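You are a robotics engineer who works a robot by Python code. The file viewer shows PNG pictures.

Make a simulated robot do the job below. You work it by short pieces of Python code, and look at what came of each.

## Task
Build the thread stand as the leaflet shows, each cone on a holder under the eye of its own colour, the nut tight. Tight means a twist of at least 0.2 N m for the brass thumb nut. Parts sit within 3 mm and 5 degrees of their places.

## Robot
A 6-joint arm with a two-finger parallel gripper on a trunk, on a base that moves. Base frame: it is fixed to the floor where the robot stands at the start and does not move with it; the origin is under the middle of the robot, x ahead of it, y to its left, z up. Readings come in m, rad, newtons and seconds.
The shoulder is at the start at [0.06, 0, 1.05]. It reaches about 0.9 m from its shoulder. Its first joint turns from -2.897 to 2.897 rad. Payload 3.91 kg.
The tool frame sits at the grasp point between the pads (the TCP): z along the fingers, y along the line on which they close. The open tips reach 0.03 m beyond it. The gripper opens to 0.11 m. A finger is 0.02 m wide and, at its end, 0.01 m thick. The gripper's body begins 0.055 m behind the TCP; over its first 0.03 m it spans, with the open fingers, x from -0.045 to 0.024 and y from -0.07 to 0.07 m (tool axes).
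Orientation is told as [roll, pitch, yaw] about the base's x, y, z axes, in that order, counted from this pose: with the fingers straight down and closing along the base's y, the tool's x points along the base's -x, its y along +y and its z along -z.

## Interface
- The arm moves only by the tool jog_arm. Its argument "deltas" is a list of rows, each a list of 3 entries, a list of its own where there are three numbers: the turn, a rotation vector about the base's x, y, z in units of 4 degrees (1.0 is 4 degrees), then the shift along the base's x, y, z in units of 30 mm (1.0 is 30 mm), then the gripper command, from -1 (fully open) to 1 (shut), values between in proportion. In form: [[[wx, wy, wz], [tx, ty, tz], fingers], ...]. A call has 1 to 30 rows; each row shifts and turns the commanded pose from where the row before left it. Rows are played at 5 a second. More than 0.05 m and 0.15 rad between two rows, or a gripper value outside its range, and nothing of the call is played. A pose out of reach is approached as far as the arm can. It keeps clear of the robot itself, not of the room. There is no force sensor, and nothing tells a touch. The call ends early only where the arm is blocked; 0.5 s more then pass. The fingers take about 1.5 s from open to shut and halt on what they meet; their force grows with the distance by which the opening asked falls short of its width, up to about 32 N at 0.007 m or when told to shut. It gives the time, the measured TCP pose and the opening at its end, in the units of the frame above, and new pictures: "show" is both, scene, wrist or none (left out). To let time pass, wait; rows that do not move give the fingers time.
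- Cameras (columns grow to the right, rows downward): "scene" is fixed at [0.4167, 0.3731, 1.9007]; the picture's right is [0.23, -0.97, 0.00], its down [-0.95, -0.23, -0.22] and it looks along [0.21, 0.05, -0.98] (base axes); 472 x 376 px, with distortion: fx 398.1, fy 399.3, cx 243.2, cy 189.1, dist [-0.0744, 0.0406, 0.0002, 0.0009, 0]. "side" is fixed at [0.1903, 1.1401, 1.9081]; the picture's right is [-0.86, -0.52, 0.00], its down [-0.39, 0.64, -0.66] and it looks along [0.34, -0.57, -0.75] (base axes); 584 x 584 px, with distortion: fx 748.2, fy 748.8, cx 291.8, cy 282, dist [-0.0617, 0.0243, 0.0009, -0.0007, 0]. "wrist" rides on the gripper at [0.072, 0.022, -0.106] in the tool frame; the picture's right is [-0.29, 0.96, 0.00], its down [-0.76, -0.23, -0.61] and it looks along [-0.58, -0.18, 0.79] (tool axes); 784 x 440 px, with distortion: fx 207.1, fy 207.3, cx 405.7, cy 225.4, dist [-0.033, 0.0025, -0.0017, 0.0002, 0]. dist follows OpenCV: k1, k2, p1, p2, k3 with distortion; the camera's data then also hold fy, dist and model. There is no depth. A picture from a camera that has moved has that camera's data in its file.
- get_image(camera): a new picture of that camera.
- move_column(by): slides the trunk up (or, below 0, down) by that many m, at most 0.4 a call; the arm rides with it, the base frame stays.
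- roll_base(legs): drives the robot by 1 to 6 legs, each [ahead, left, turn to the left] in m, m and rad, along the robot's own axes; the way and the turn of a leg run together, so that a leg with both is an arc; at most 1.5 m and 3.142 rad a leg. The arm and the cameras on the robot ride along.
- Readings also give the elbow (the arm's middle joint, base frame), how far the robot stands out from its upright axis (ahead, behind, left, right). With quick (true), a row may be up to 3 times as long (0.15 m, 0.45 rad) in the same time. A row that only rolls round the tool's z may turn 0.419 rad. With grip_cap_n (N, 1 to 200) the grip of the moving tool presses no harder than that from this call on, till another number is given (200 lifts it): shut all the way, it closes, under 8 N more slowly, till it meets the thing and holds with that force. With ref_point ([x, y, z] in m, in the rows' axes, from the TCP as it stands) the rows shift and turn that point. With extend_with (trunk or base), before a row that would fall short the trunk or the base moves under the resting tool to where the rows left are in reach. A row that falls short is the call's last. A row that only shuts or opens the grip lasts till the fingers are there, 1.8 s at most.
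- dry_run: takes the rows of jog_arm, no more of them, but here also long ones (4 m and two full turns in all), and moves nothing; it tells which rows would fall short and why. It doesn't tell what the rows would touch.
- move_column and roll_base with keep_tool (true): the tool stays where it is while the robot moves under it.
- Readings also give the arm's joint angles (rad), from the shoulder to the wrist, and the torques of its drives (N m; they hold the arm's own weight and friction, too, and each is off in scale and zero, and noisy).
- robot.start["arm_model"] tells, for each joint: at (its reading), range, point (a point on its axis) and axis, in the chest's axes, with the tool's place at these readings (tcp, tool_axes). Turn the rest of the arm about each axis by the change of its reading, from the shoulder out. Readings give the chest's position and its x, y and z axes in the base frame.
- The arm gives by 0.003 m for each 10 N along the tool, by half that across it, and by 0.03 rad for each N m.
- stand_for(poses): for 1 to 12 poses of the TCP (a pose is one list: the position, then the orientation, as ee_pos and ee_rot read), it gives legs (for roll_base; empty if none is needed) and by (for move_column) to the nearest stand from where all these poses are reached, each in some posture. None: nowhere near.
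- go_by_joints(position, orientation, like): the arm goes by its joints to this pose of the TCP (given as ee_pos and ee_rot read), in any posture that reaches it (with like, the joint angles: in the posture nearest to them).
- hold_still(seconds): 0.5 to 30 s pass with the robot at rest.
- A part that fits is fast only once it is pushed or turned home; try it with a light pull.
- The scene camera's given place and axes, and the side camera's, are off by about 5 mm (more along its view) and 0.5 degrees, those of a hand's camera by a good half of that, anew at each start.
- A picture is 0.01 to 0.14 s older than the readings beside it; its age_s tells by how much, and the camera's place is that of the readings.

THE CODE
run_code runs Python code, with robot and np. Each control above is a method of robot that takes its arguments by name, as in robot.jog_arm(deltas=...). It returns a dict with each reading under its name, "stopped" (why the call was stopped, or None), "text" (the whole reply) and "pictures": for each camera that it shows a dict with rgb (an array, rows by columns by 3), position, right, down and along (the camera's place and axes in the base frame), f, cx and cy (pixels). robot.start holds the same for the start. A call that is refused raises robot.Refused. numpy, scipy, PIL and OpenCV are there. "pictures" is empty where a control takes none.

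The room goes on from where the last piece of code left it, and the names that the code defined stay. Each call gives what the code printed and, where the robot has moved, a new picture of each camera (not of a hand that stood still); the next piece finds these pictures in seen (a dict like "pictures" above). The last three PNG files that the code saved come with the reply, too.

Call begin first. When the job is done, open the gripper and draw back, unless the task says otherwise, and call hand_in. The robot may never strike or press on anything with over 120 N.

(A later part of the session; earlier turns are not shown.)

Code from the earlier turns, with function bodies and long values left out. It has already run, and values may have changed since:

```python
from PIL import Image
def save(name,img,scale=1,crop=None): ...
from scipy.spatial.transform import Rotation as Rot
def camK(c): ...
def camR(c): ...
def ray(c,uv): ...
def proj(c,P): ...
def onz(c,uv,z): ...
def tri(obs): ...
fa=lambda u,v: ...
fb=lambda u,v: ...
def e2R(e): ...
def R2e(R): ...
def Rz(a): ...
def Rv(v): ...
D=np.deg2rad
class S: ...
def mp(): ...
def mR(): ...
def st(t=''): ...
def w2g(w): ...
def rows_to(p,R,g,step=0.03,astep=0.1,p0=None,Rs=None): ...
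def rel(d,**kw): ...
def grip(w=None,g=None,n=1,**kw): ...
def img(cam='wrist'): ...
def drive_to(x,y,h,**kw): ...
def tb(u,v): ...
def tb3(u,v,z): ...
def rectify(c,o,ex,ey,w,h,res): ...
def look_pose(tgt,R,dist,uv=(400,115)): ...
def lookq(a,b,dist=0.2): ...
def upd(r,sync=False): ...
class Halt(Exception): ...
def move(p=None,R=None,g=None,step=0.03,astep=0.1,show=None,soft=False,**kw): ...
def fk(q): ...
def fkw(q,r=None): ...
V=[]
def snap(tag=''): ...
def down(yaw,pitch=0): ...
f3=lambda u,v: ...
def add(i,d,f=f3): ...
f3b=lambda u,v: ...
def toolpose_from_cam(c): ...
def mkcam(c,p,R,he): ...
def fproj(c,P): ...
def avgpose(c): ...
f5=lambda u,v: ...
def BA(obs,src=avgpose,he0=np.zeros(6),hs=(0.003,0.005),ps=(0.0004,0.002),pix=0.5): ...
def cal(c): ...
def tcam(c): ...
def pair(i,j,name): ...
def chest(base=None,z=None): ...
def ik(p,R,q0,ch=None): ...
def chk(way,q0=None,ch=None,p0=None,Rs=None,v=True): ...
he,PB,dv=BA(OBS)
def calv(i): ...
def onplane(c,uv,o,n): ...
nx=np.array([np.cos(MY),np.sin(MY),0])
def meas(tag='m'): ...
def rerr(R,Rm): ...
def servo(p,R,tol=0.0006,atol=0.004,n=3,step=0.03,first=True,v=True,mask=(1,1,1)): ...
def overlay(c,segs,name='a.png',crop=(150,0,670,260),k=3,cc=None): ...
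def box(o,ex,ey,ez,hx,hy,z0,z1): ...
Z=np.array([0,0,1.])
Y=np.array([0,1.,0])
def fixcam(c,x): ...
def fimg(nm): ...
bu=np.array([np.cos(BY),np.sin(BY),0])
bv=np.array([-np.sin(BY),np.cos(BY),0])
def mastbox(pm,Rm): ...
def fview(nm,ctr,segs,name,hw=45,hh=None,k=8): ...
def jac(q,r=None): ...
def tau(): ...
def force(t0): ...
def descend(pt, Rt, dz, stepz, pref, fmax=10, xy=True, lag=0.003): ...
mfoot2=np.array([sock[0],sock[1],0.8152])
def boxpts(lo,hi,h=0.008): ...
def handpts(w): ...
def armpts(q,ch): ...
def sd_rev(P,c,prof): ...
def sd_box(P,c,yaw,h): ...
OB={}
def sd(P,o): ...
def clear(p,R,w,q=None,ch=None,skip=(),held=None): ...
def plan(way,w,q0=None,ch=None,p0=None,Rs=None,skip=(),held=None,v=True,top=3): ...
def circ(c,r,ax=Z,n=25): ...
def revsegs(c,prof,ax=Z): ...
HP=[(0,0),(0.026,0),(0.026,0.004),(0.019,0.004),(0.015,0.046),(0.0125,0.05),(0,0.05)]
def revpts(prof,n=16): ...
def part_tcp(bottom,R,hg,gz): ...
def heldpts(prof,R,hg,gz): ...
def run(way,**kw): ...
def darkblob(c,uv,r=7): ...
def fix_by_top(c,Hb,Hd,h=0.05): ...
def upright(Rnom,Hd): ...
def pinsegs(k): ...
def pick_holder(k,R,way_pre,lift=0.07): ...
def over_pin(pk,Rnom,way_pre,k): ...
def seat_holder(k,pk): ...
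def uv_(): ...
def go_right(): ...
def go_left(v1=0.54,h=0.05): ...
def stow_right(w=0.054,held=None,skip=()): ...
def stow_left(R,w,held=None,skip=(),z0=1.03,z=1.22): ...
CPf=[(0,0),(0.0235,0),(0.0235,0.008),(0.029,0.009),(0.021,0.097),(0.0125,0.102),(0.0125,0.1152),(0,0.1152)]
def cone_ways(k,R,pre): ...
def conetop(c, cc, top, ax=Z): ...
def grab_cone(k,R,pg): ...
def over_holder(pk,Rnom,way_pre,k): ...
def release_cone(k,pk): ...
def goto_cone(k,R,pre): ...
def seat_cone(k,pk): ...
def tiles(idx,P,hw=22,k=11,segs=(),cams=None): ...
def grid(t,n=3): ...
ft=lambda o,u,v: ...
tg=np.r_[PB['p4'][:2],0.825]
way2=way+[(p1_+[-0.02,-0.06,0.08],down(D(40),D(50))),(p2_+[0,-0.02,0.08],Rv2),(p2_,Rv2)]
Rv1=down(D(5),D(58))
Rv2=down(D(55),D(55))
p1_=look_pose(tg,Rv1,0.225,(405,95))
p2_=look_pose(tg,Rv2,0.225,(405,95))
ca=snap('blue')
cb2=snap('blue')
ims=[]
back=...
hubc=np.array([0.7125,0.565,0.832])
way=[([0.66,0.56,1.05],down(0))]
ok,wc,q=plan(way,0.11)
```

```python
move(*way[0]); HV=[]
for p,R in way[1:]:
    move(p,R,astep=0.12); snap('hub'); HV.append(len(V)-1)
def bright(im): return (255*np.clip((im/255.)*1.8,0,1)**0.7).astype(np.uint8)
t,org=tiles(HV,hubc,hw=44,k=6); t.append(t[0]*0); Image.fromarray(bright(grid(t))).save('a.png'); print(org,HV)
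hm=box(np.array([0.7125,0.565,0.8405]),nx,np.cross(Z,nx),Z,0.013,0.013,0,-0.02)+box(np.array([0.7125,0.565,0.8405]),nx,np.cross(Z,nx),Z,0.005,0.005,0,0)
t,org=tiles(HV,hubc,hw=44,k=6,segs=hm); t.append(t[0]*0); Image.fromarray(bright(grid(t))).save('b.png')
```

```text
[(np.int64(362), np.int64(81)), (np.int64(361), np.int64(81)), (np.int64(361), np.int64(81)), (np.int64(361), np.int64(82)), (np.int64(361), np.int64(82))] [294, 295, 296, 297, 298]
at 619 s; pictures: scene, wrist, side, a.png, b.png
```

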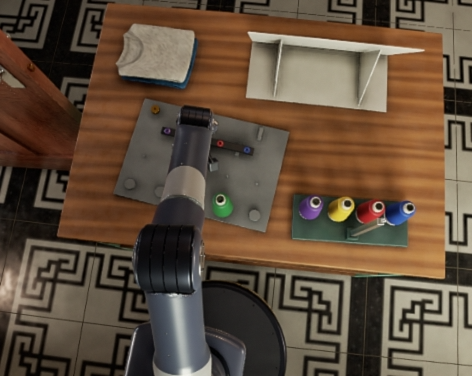

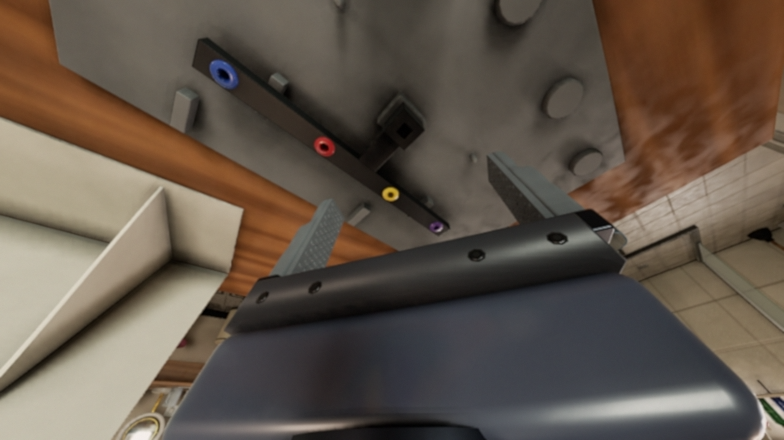

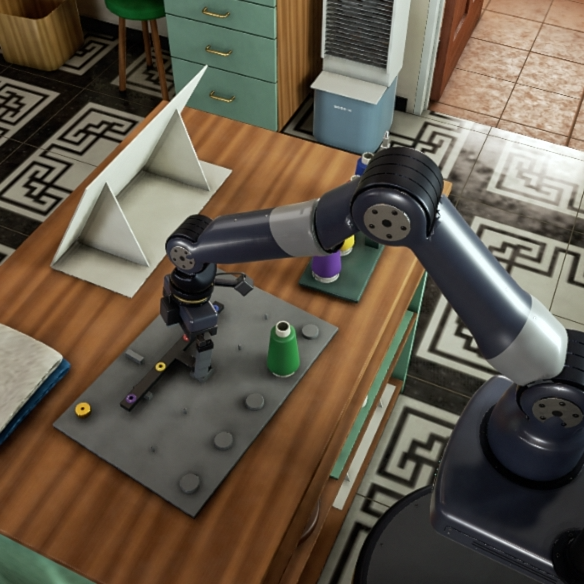

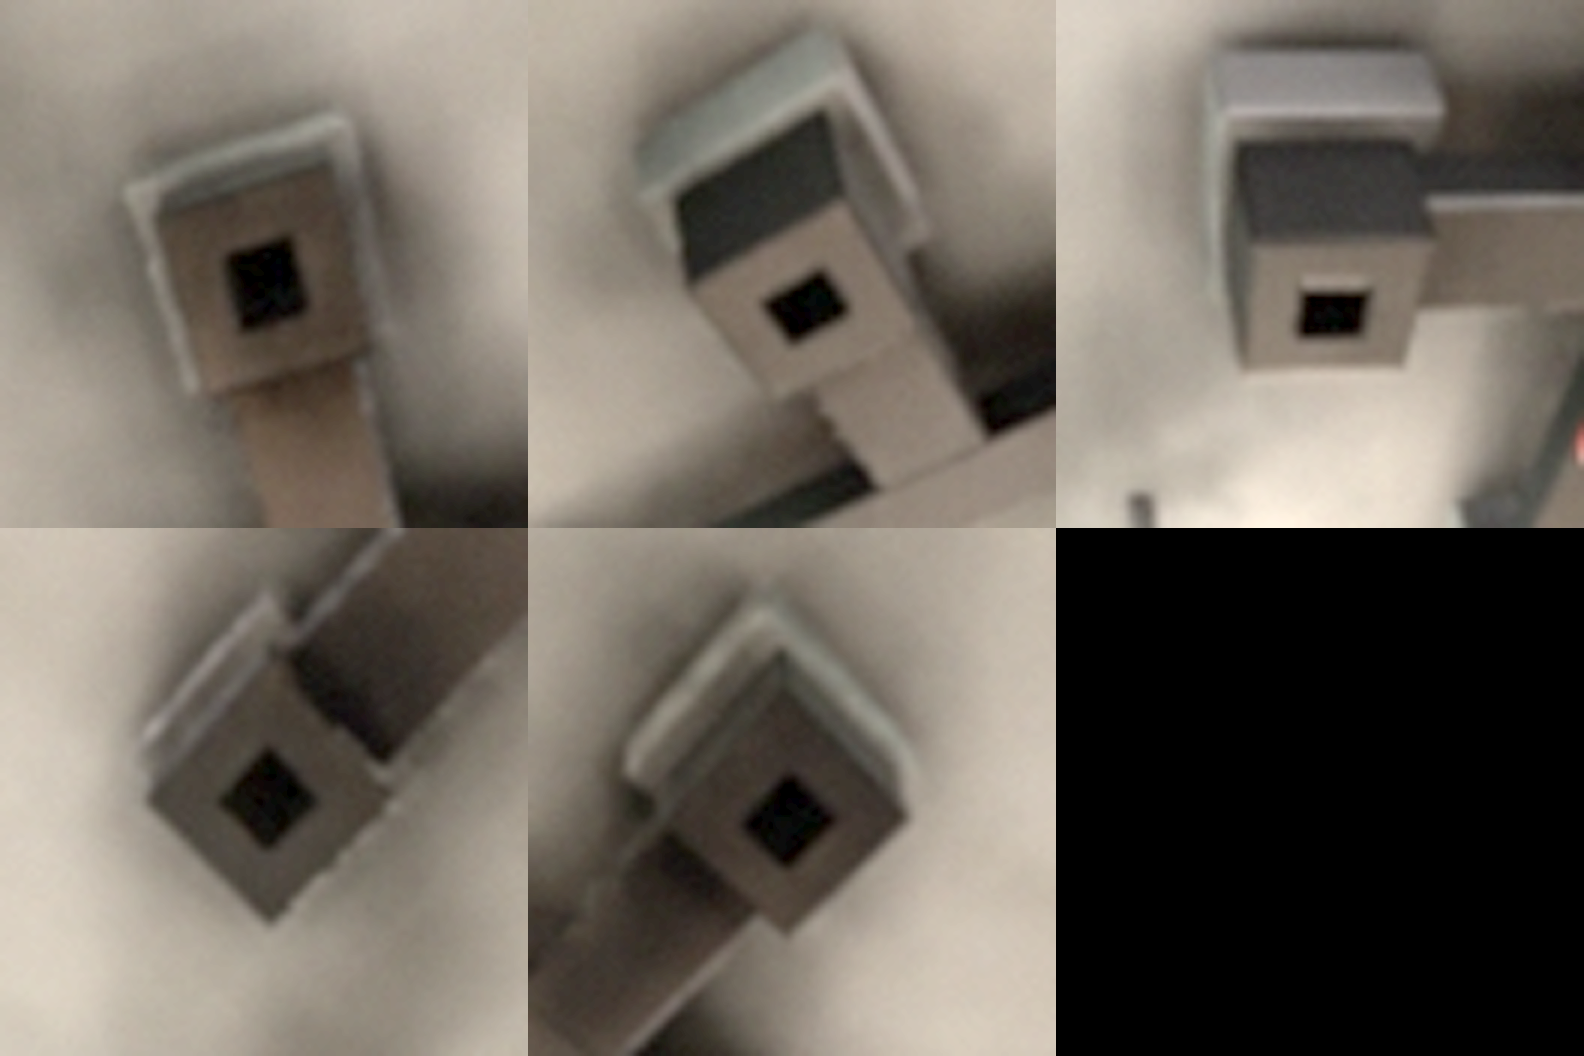

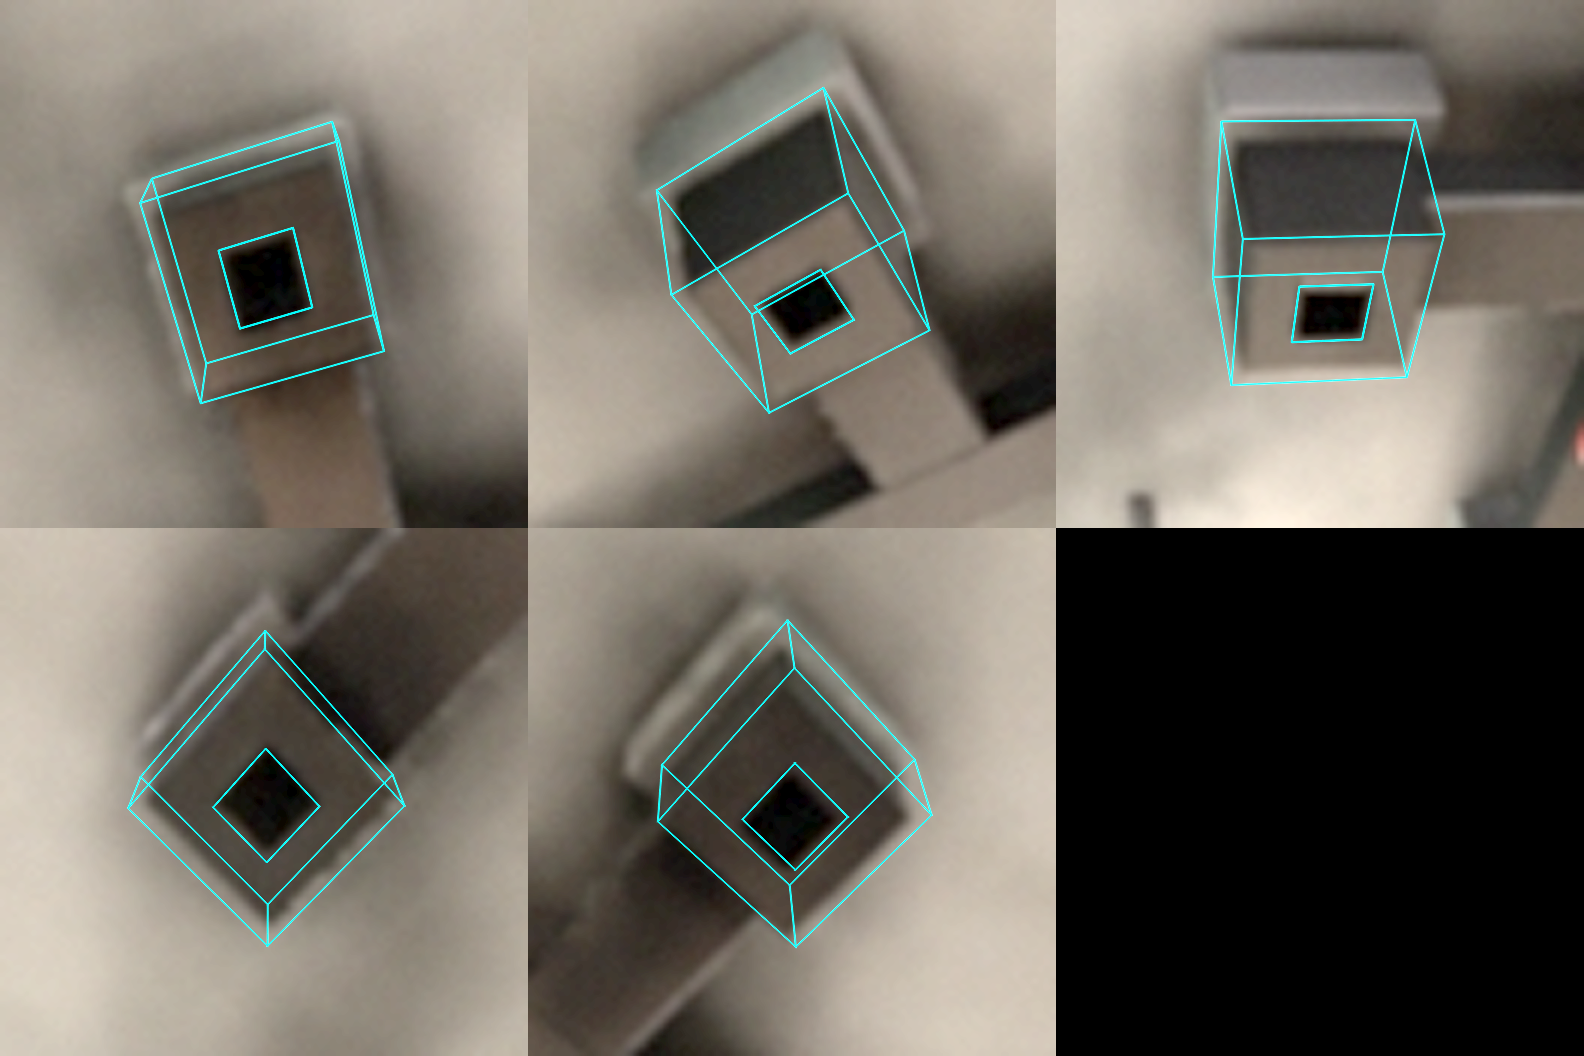

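```python
f6=lambda o,u,v:(o[0]+(u+.5)/6-.5,o[1]+(v+.5)/6-.5)
hub,e=tri([(cal(V[i]),f6(o,*uv)) for i,o,uv in zip(HV,org,[(265,284),(278,307),(278,314),(267,270),(261,292)])]); print(hub,e)
AY=np.arctan2(-(PB['eP']-PB['eB'])[0],(PB['eP']-PB['eB'])[1]); print(AY,(PB['eP']+PB['eB'])/2-hub)
print('hub foot',onplane(cal(V[HV[2]]),f6(org[2],1325-1056,143),hub+np.cross(Z,nx)*0.0112,np.cross(Z,nx)),onplane(cal(V[HV[2]]),f6(org[2],1340-1056,240),hub+np.cross(Z,nx)*0.0112,np.cross(Z,nx)))
Rh=down(AY)
pg=np.array([hub[0],hub[1],0.8257+0.0292])
OB['hub']=('box',[hub[0],hub[1],0.8315],AY,[0.0113,0.0113,0.009]); OB['ped']=('box',[hub[0],hub[1],0.816],AY,[0.015,0.015,0.0065])
way=[(pg+Z*0.06,Rh),(pg+Z*0.025,Rh),(pg,Rh)]
print(plan(way,0.04,top=4))
grip(0.04); run(way[:2],astep=0.12)
pm,Rm,c=servo(pg+Z*0.025,Rh,first=False,tol=0.0007,atol=0.005,n=3)
ax_=np.array([np.cos(AY),np.sin(AY),0]); ay_=np.cross(Z,ax_)
def hubsegs(o,ex,ey,ez): return box(o,ex,ey,ez,0.0112,0.0112,0,-0.018)+box(o,ex,ey,ez,0.0045,0.0045,0,0)[:1]+[[o+ex*0.0605+ey*y-ez*0.0077] for y in [-0.1172,-0.039,0.039,0.1172]]
Image.fromarray(bright(overlay(c,hubsegs(hub,ax_,ay_,Z),None,crop=(250,80,560,270),k=5))).save('a.png')
```

```text
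[0.7131 0.565  0.8398] [0.0003, 0.0006, 0.0006, 0.0005, 0.0003]
-0.021488156311691233 [ 0.0597 -0.0012 -0.007 ]
hub foot [0.7134 0.5762 0.8225] [0.7126 0.5762 0.8393]
  q [-0.18  0.93  1.09 -0.    1.13  0.25] |q5|>1.00 lim 0.88 err 0.0000 [('finger-hub', 45), ('finger-stem', 52), ('finger-bar', 54), ('finger-ped', 63)]
  q [-0.18  0.98  1.11 -0.    1.06  0.25] |q5|>1.06 lim 0.92 err 0.0000 [('finger-hub', 13), ('finger-stem', 20), ('finger-ped', 28), ('finger-mat', 41)]
  q [-0.18  1.02  1.11 -0.    1.01  0.25] |q5|>1.01 lim 0.98 err 0.0000 [('finger-ped', 6), ('finger-hub', 9), ('finger-stem', 11), ('finger-mat', 16)]
(True, 0.005780138406647412, array([-0.176 ,  1.0215,  0.    ,  1.112 , -0.0003,  1.0086,  0.2526]))
  servo 0 [ 2.54 -0.15 -0.73] [ 0.3   0.02 -0.01]
  servo 1 [ 0.04 -0.42 -0.8 ] [-0.22 -0.21 -0.08]
  servo 2 [-0.62  0.26  0.41] [-0.2  -0.11 -0.07]
  servo 3 [-0.62  0.32  0.4 ] [-0.2  -0.11 -0.07]
at 626 s; pictures: scene, wrist, side, a.png
```

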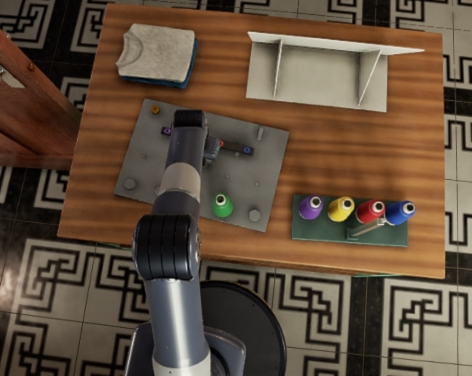

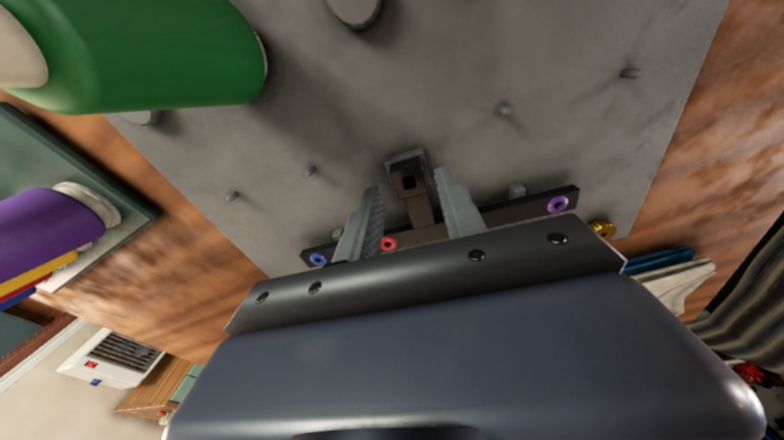

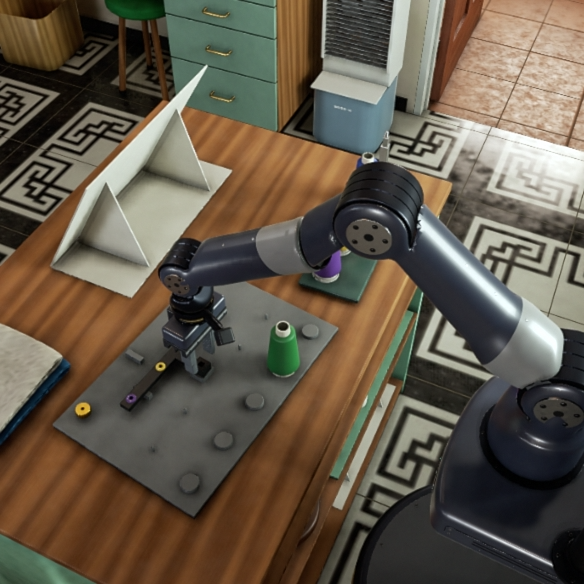

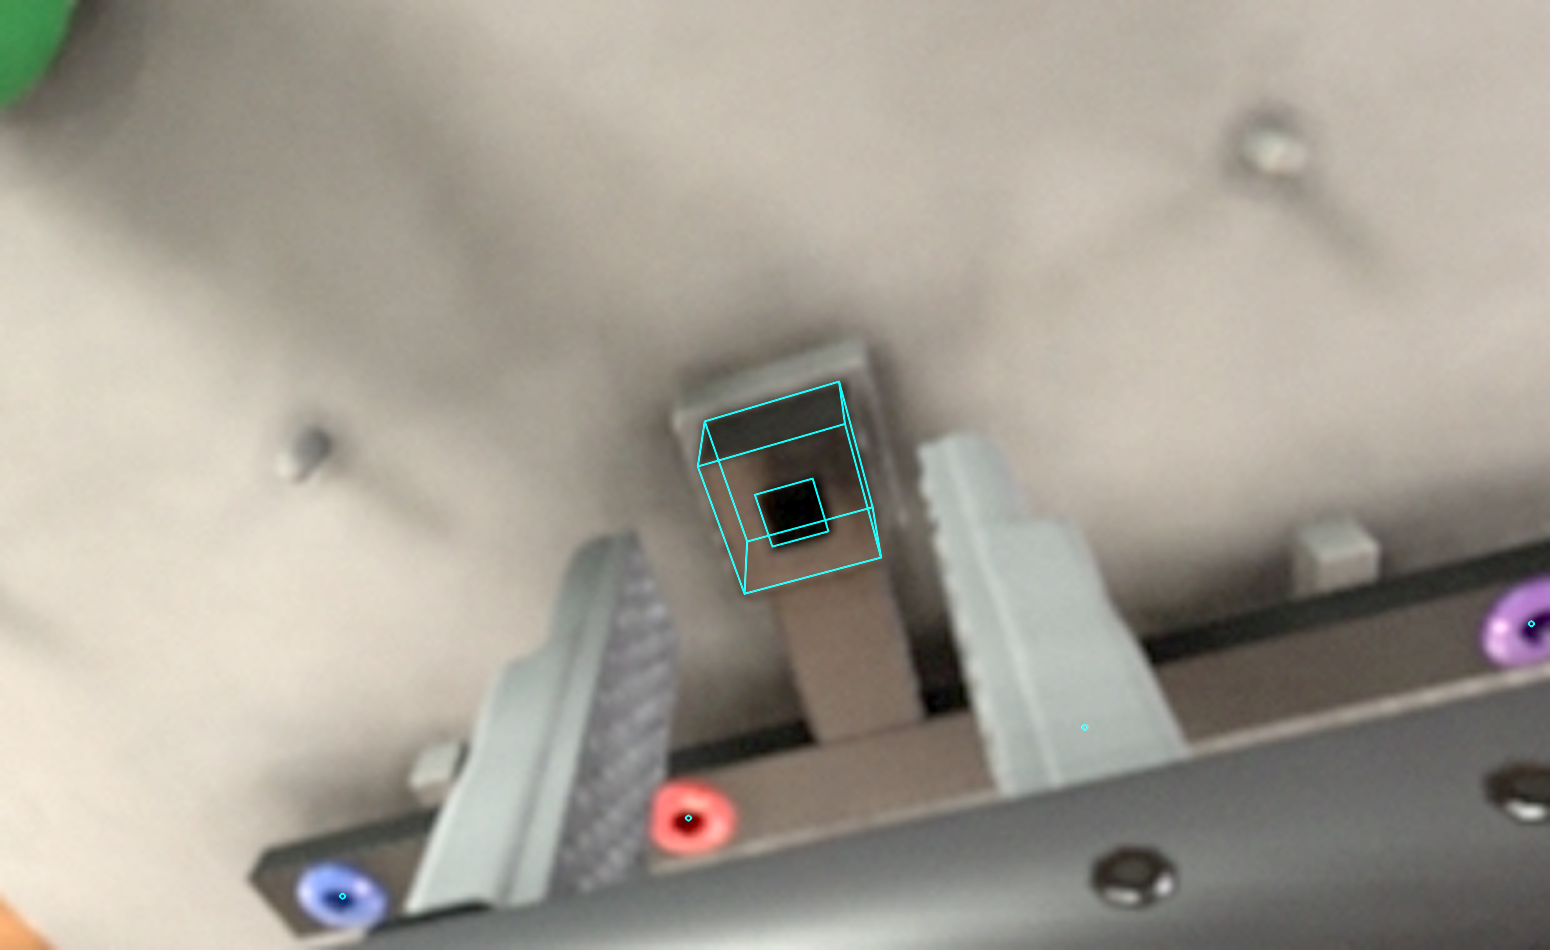

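```python
rel([0,0,-0.025],step=0.009)
pm0,Rm0,c0_=servo(pg,Rh,first=False,tol=0.0009,atol=0.008,n=2)
grip(g=1,grip_cap_n=200); pm,Rm,c1_=meas(); print('width',S.r['width'])
pm=(pm+pm0)/2; Rm=Rot.from_matrix([Rm,Rm0]).mean().as_matrix()
Ab=Rm.T@(hub-pm); AR=Rm.T@np.c_[ax_,ay_,Z]; print(Ab,AR)
t0=tau()
for k in range(2): rel([0,0,0.008],step=0.004); print(np.round(force(t0),1),np.round((mp()-S.p)*1000,1))
rel([0,0,0.05],step=0.015)
pm,Rm,c2_=meas()
sg=hubsegs(Ab,*AR.T)
Image.fromarray(bright(np.vstack([overlay(c,sg,None,crop=(270,140,600,270),k=4,cc=tcam(c)) for c in [c0_,c1_,c2_]]))).save('a.png')
```

```text
servo 0 [-0.16  1.06  0.5 ] [-0.18 -0.12 -0.07]
  servo 1 [-0.02 -1.13  0.61] [-0.19 -0.08 -0.04]
  servo 2 [-0.34  0.07 -1.23] [-0.18 -0.13 -0.1 ]
width 0.0232
[ 0.0006 -0.0004  0.0162] [[-1.     -0.0018  0.0032]
 [-0.0018  1.      0.003 ]
 [-0.0032  0.003  -1.    ]]
[-0.3 -0.3  1.4] [-2.9 -0.5  0.3]
[ 0.  -0.1  0.4] [-1.4  0.4  1.8]
at 631 s; pictures: scene, wrist, side, a.png
```

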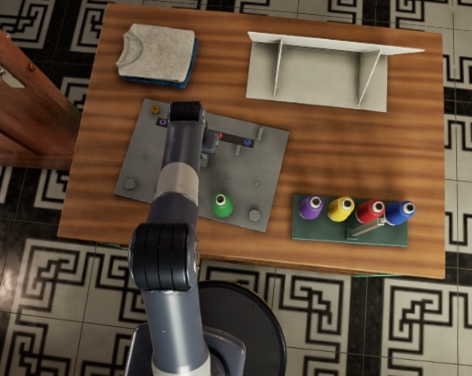

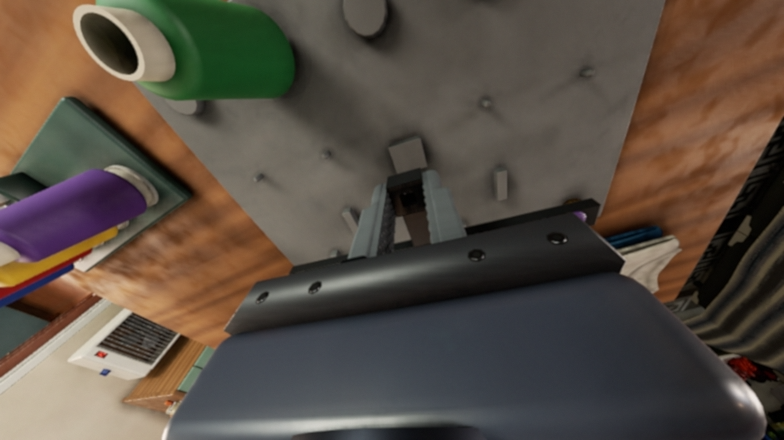

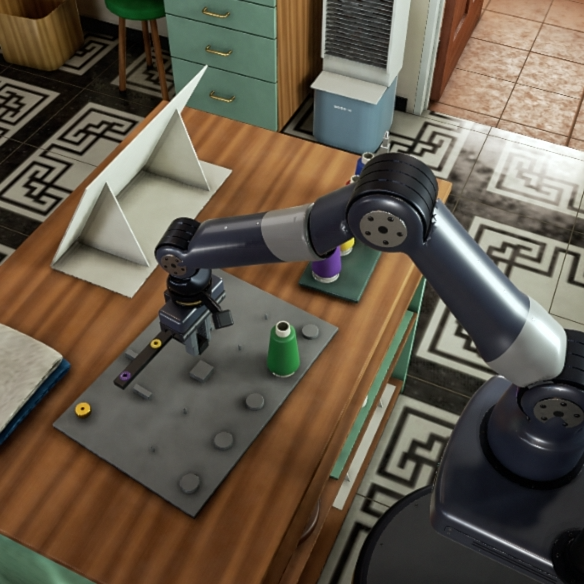

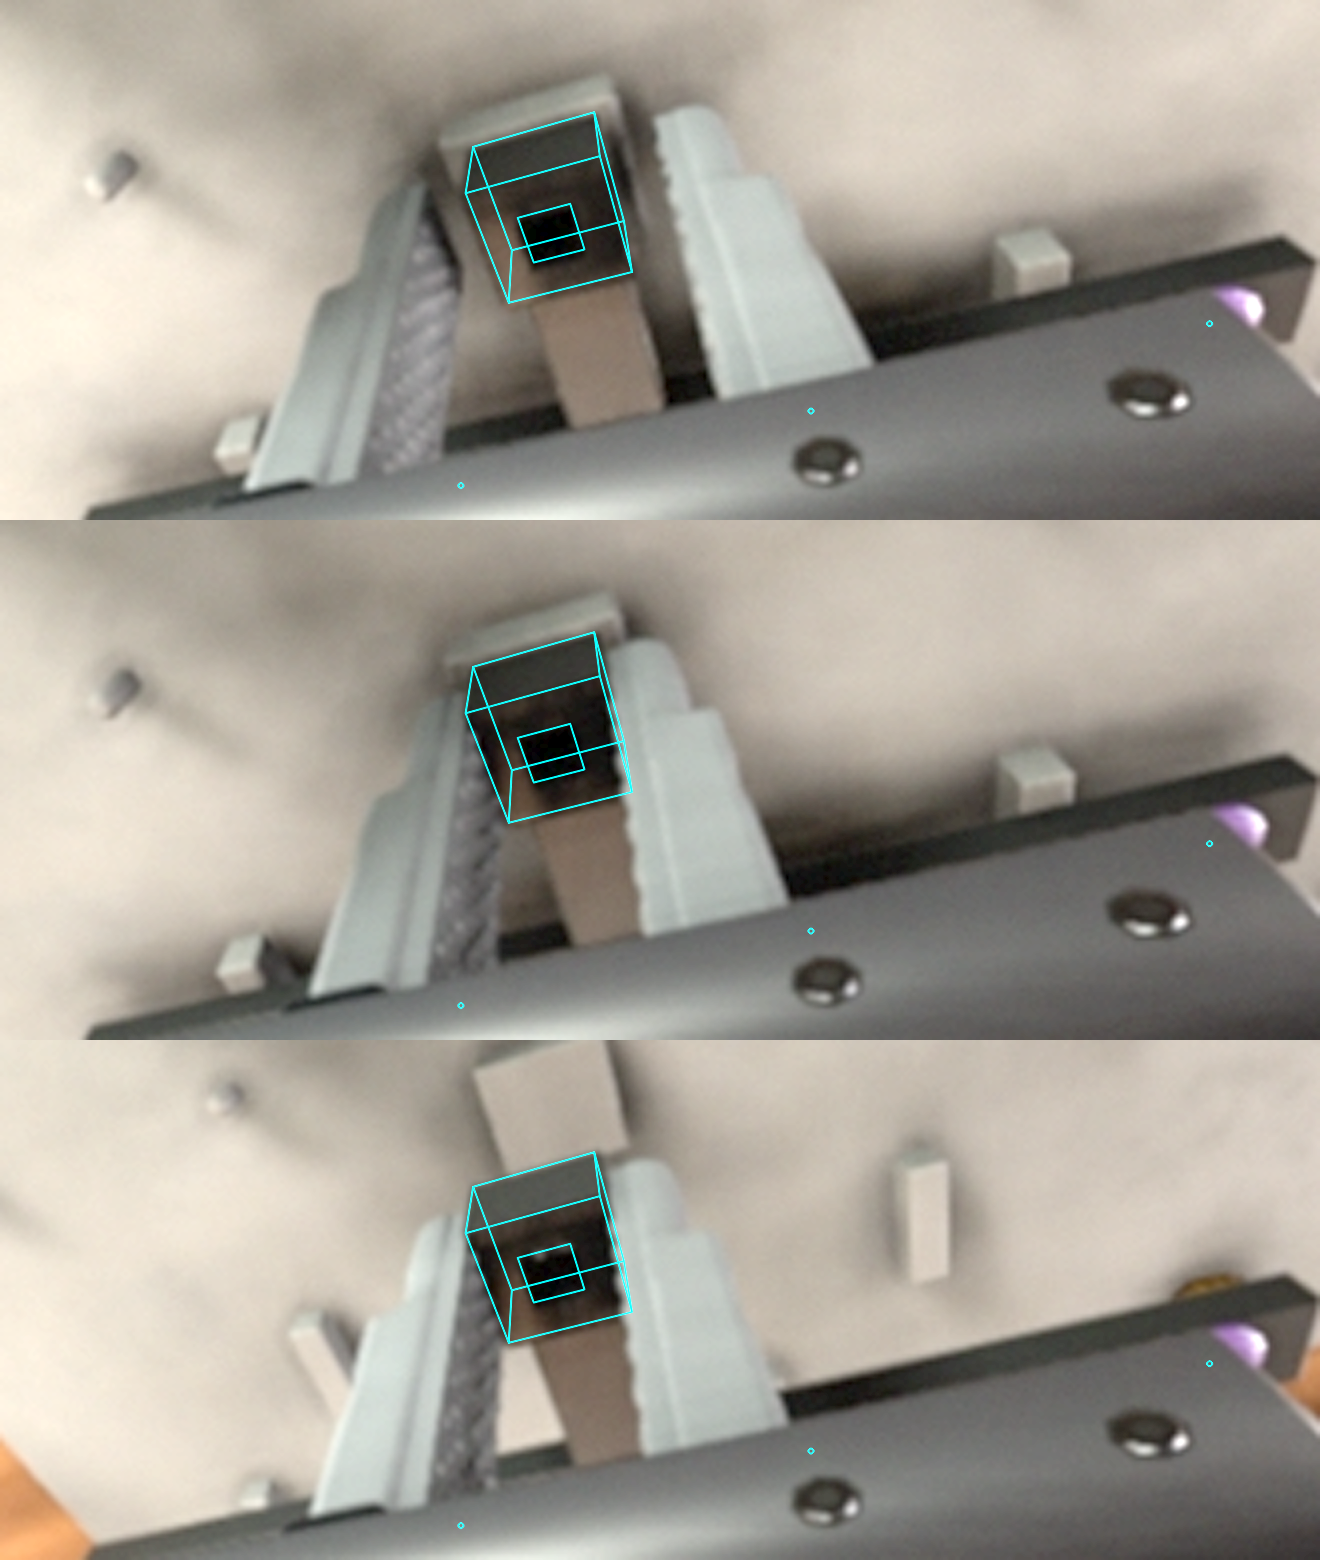

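```python
Ab[1]=0.0; Abot=Ab-AR[:,2]*0.018
AR0=AR.copy()
# the pads square the hub up: keep only the pitch part of the in-hand turn
ez=AR[:,2]*[1,0,1]; ez/=np.linalg.norm(ez); AR=np.c_[np.cross(Y,ez),Y,ez]
Rq=Rz(0.152)@AR.T
studxy=np.array([0.6029,0.1206,1.0945])
ph=studxy+Z*0.005-Rq@Abot; print(ph,R2e(Rq))
armheld=np.vstack([boxpts([0.05,-0.131,-0.018],[0.071,0.131,-0.006]),boxpts([-0.0115,-0.0115,-0.018],[0.0115,0.0115,0])])@AR.T+Ab
for k in ['bar','hub','stem']: OB.pop(k)
way=[(np.r_[0.69,0.55,1.05],Rh),([0.63,0.42,1.18],Rq),(ph+Z*0.04,Rq),(ph+Z*0.012,Rq)]
ok,wc,q=plan(way,0.023,held=armheld); assert ok and wc>0.01
run(way,step=0.02)
pm,Rm,c=servo(ph,Rq,tol=0.0005,atol=0.005,n=4,step=0.006); st()
hubw=pm+Rm@Ab; ARw=Rm@AR
mm=box(mfoot2,bu,bv,Z,0.007,0.007,0.2495,0.0)+box(mfoot2,bu,bv,Z,0.0042,0.0042,0.2495,0.2675)[1:]+[circ(studxy,0.0025)]
Image.fromarray(np.hstack([bright(overlay(c,s_,None,crop=(345,50,475,240),k=6)) for s_ in [[],hubsegs(hubw,*ARw.T)+mm]])).save('a.png')
fview('side',studxy,hubsegs(hubw,*ARw.T)+mm,'b.png',55,65,7);
```

```text
[0.6035 0.1207 1.1337] [-0.      0.0032  0.152 ]
  q [-0.16  0.7   1.05 -0.    1.39  0.24] |q5|>1.17 lim 0.62 err 0.0000 [('held-ped', 86), ('finger-ped', 90), ('finger-green', 97)]
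  q [ 0.09  0.44  1.06 -0.    1.65 -0.19] |q5|>1.41 lim 0.36 err 0.0000 [('held-green', 129), ('finger-green', 131), ('held-easel', 172)]
  q [ 0.68  0.68  0.72 -0.    1.74 -0.77] |q5|>1.64 lim 0.26 err 0.0000 [('held-mast', 42), ('finger-mast', 47), ('body-mast', 132)]
  q [ 0.68  0.67  0.81 -0.    1.66 -0.77] |q5|>1.66 lim 0.31 err 0.0000 [('held-mast', 14), ('finger-mast', 20), ('body-mast', 104)]
  servo 0 [-0.29 -0.02  0.19] [ 0.15 -0.23  0.04]
 t 641.5 pos [0.6044 0.1202 1.1336] rot [-0.002  0.008  0.152] w 0.0232 | err mm [ 0.9 -0.5 -0.1] deg [-0.15  0.25  0.  ]
   q [ 0.679  0.661  0.     0.869 -0.007  1.614 -0.778] tau [ -0.73 -18.38   0.84  -7.2   -0.04   0.    -0.12] base [0.1058, 0.4331, 0.055] chestz 1.0503
at 641 s; pictures: scene, wrist, side, a.png, b.png
```

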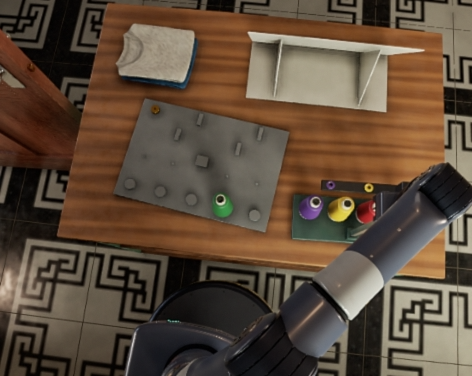

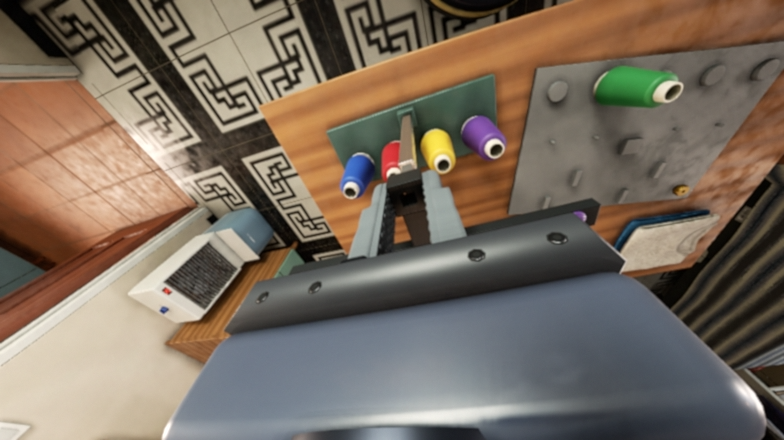

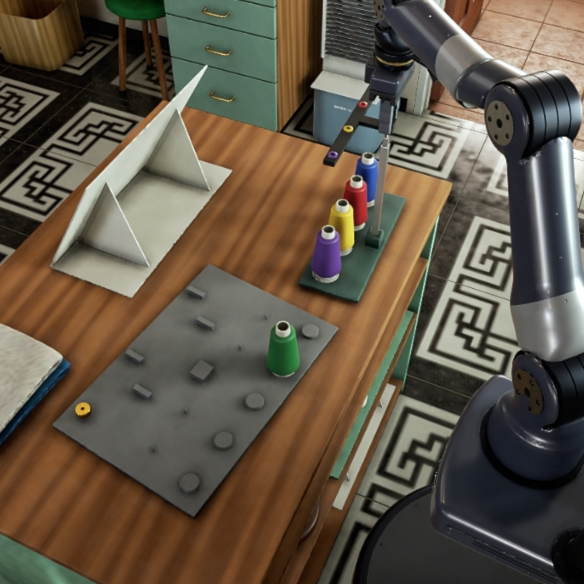

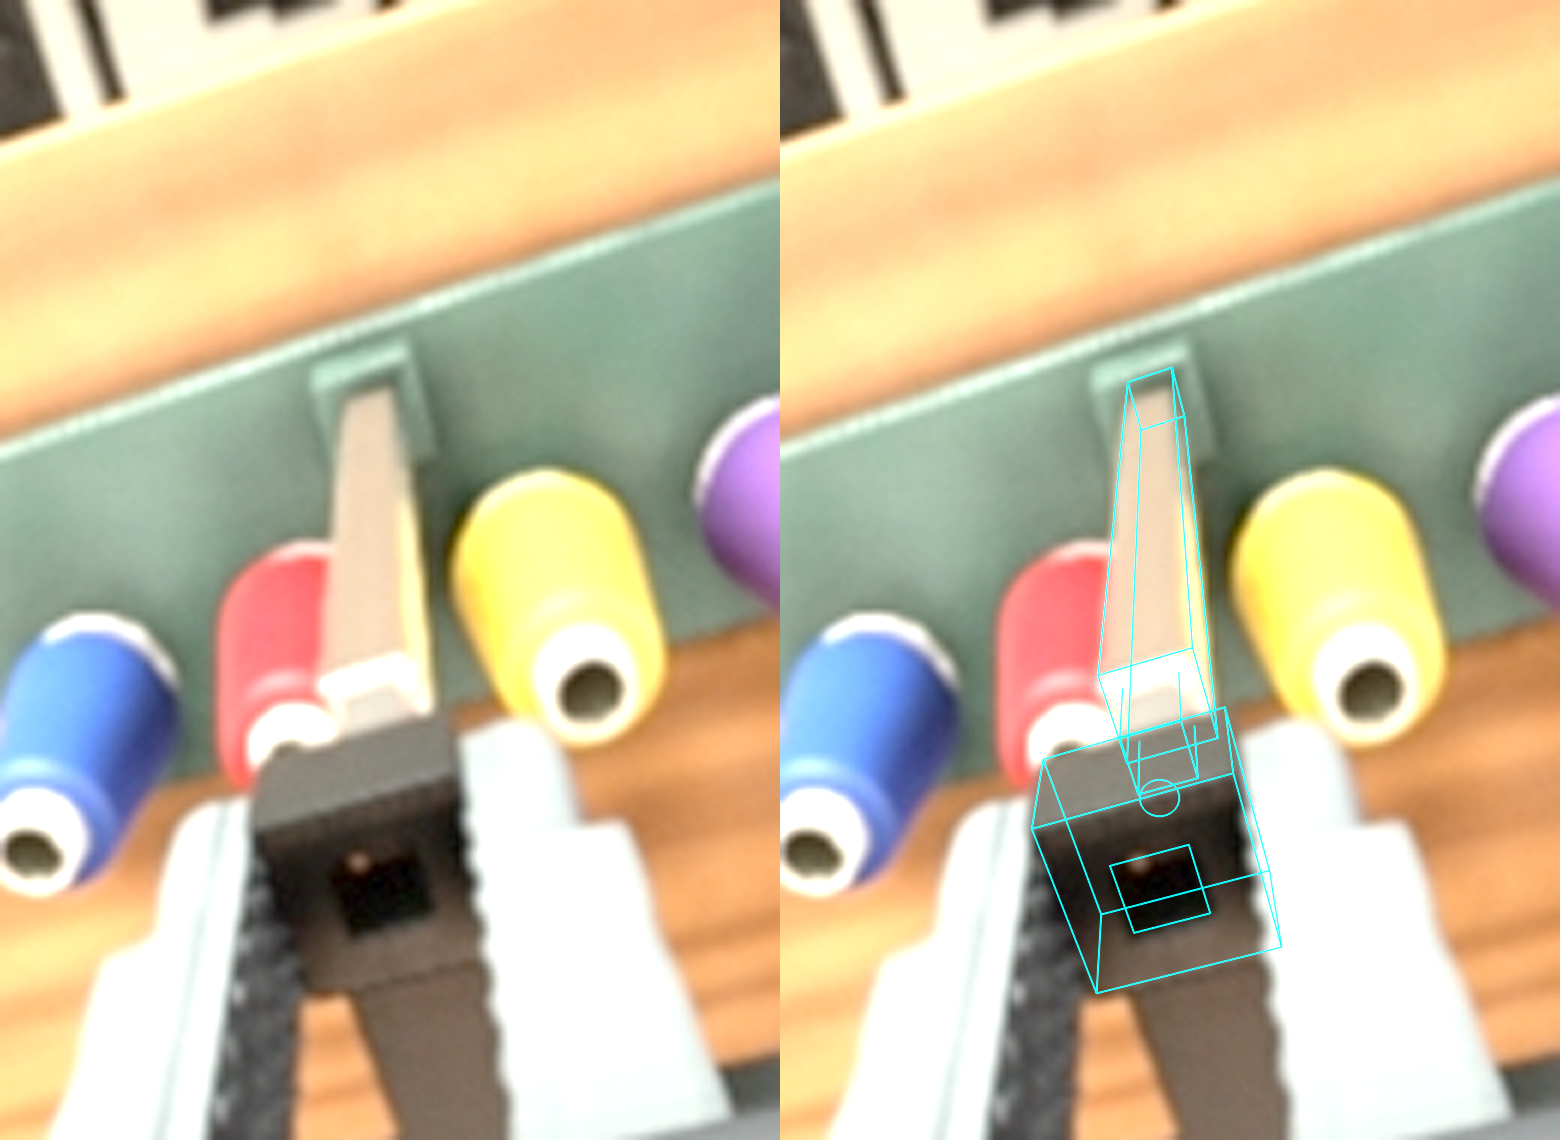

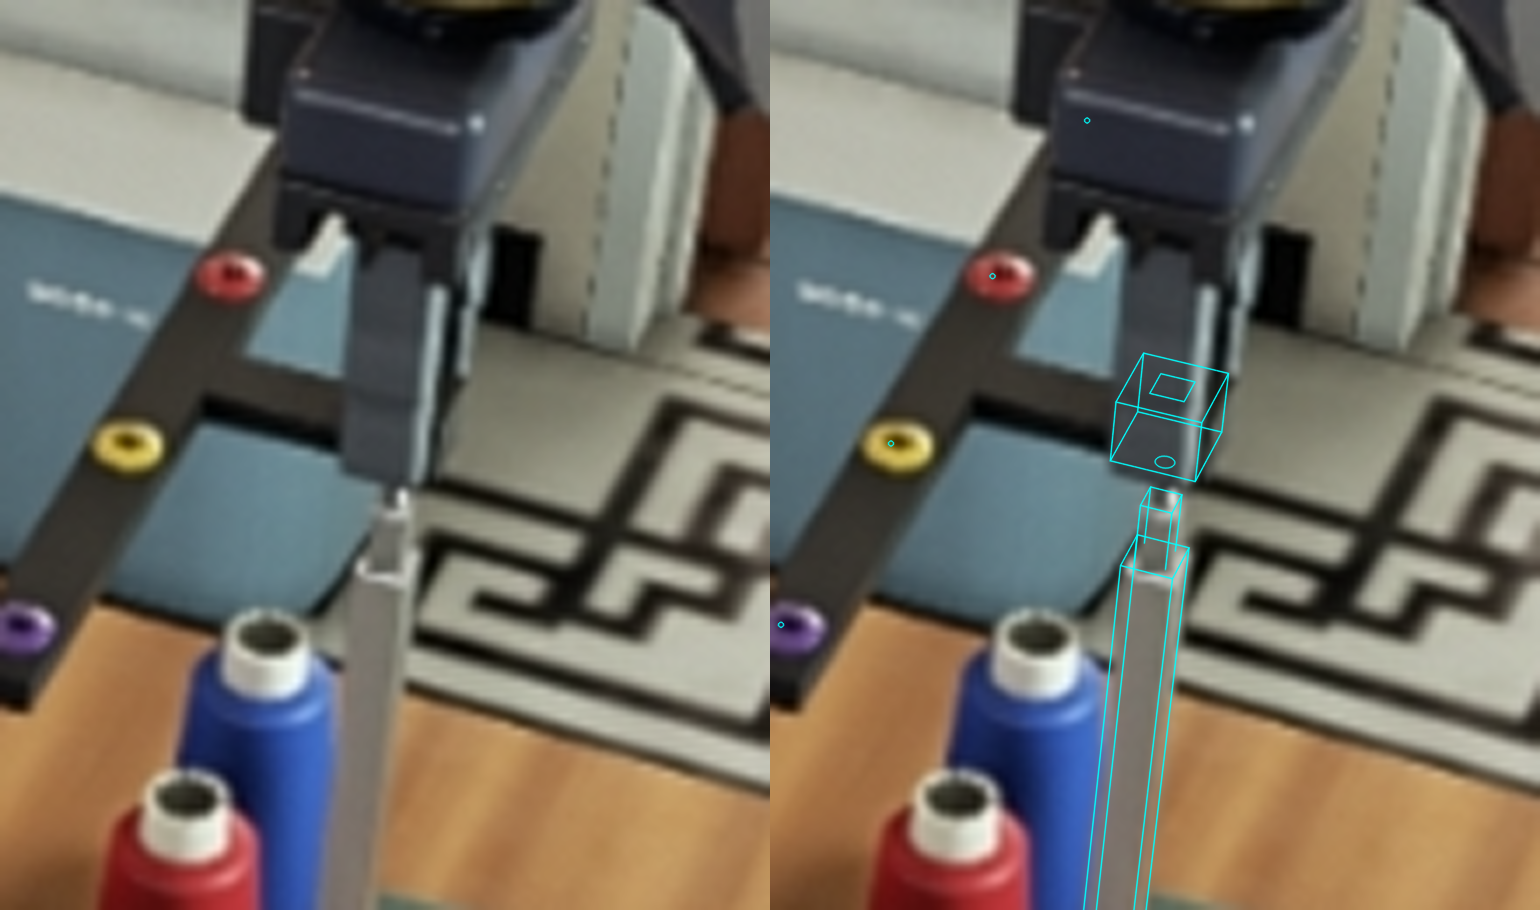

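```python
pm,Rm,c=descend(ph,Rq,0.030,0.003,Abot,fmax=5,lag=0.0035)
Image.fromarray(bright(overlay(c,[],None,crop=(345,110,475,250),k=6))).save('a.png')
```

```text
ref [ 601.1  120.6 1096.3] exy [ 1.7 -0.1] lag -0.1 rot [ 0.21 -0.19  0.06] F [-0.4  0.2 -0. ] w 0.0232
ref [ 602.4  122.5 1093.9] exy [ 0.4 -2. ] lag 0.6 rot [ 0.22 -0.19  0.03] F [-0.2  0.2 -0.2] w 0.0232
ref [ 601.1  119.9 1090.8] exy [1.6 0.6] lag 0.5 rot [ 0.16 -0.24  0.04] F [-0.3  0.   0.3] w 0.0232
ref [ 603.1  121.2 1087.6] exy [-0.3 -0.7] lag 0.3 rot [ 0.15 -0.21  0.02] F [-0.1  0.3  0.4] w 0.0232
ref [ 602.7  119.  1085.6] exy [0.  1.5] lag 1.3 rot [ 0.14 -0.21  0.05] F [-0.2  0.1 -0.3] w 0.0232
ref [ 603.1  120.9 1081.6] exy [-0.3 -0.5] lag 0.3 rot [ 0.27 -0.23  0.03] F [-0.1  0.4  0.6] w 0.0232
ref [ 603.6  120.9 1080.1] exy [-0.8 -0.4] lag 1.8 rot [ 0.2 -0.2 -0. ] F [-0.5  0.3 -0.3] w 0.0232
ref [ 602.7  120.5 1075.9] exy [ 0.1 -0. ] lag 0.6 rot [ 0.18 -0.2   0.06] F [-0.9 -0.1 -0.8] w 0.0232
ref [ 602.1  120.4 1073. ] exy [0.7 0. ] lag 0.7 rot [ 0.22 -0.13  0.04] F [-1.3  0.4 -0.8] w 0.0232
ref [ 603.3  121.6 1068.7] exy [-0.6 -1.1] lag -0.7 rot [ 0.12 -0.21  0.1 ] F [-0.2  0.2  0.3] w 0.0232
at 647 s; pictures: scene, wrist, side, a.png
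```

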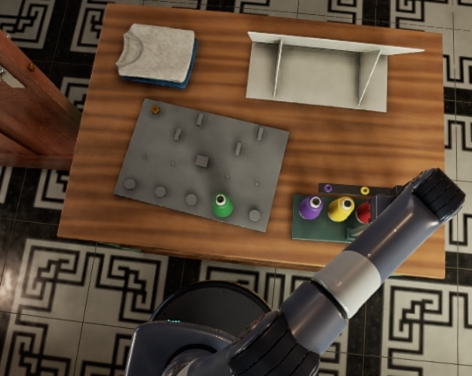

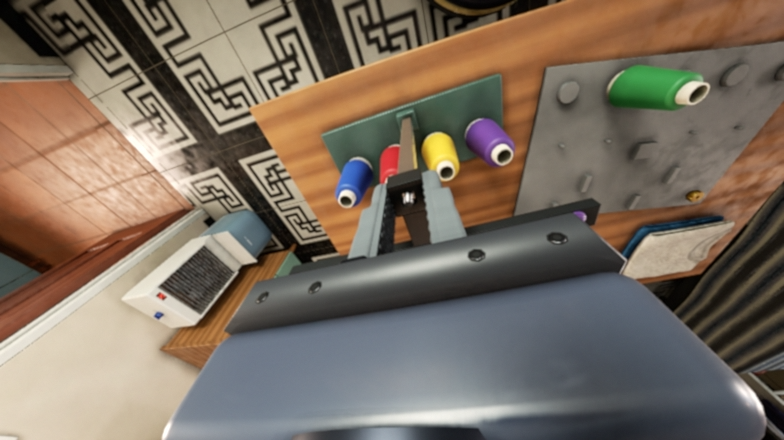

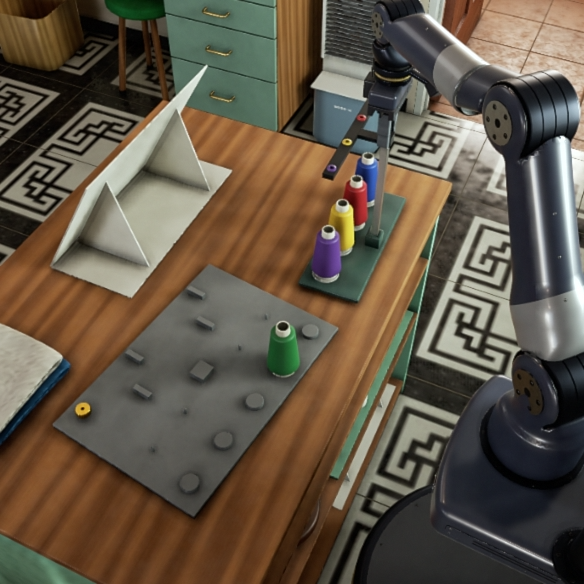

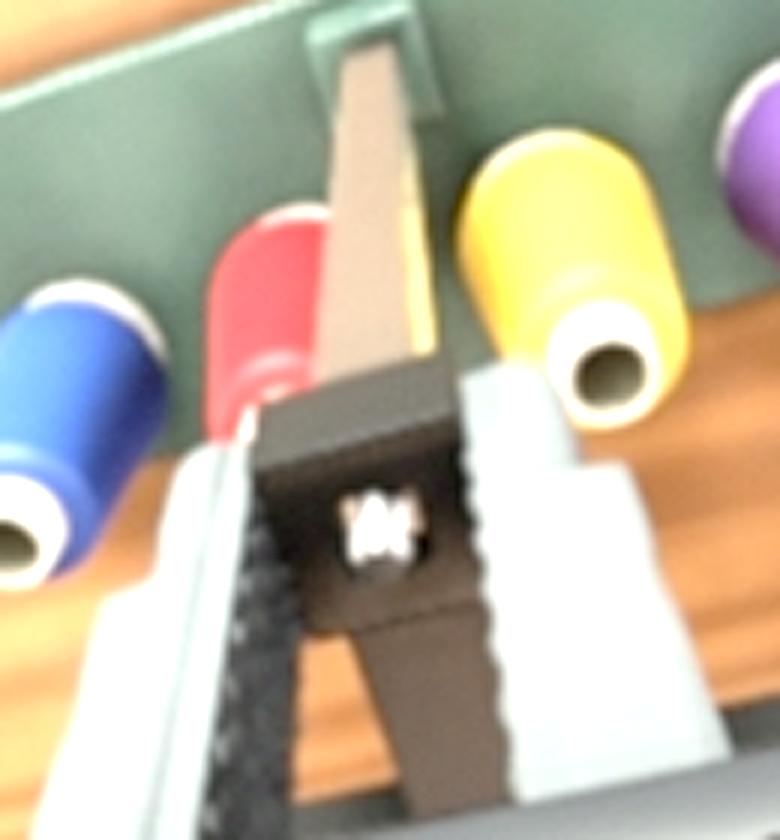

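```python
pm,Rm,c=descend(ph,Rq,0.014,0.002,Abot,fmax=16,lag=0.008,xy=False)
Image.fromarray(overlay(c,[],None,crop=(345,110,475,250),k=6)).save('a.png')
```

```text
ref [ 602.5  121.2 1067.7] exy [ 0.3 -0.7] lag 1.0 rot [ 0.23 -0.16  0.02] F [-1.   1.2 -0.3] w 0.0232
ref [ 603.   120.9 1066.3] exy [-0.3 -0.3] lag 1.7 rot [ 0.09 -0.23  0.09] F [-0.   0.2  0.1] w 0.0232
ref [ 601.8  120.8 1064.8] exy [ 1.  -0.3] lag 2.2 rot [ 0.14 -0.19  0.01] F [-0.5  0.  -0.5] w 0.0232
ref [ 601.9  121.  1064.8] exy [ 0.9 -0.5] lag 4.2 rot [ 0.24 -0.12  0.08] F [ 0.5  1.2 -4.1] w 0.0232
ref [ 602.   120.8 1064.8] exy [ 0.8 -0.4] lag 6.2 rot [ 0.23 -0.1   0.08] F [  1.9  -0.8 -10.8] w 0.0232
ref [ 602.1  120.7 1064.7] exy [ 0.7 -0.2] lag 8.0 rot [ 0.3  -0.04  0.15] F [  1.6  -0.6 -14.6] w 0.0232
contact
at 650 s; pictures: scene, wrist, side, a.png
```

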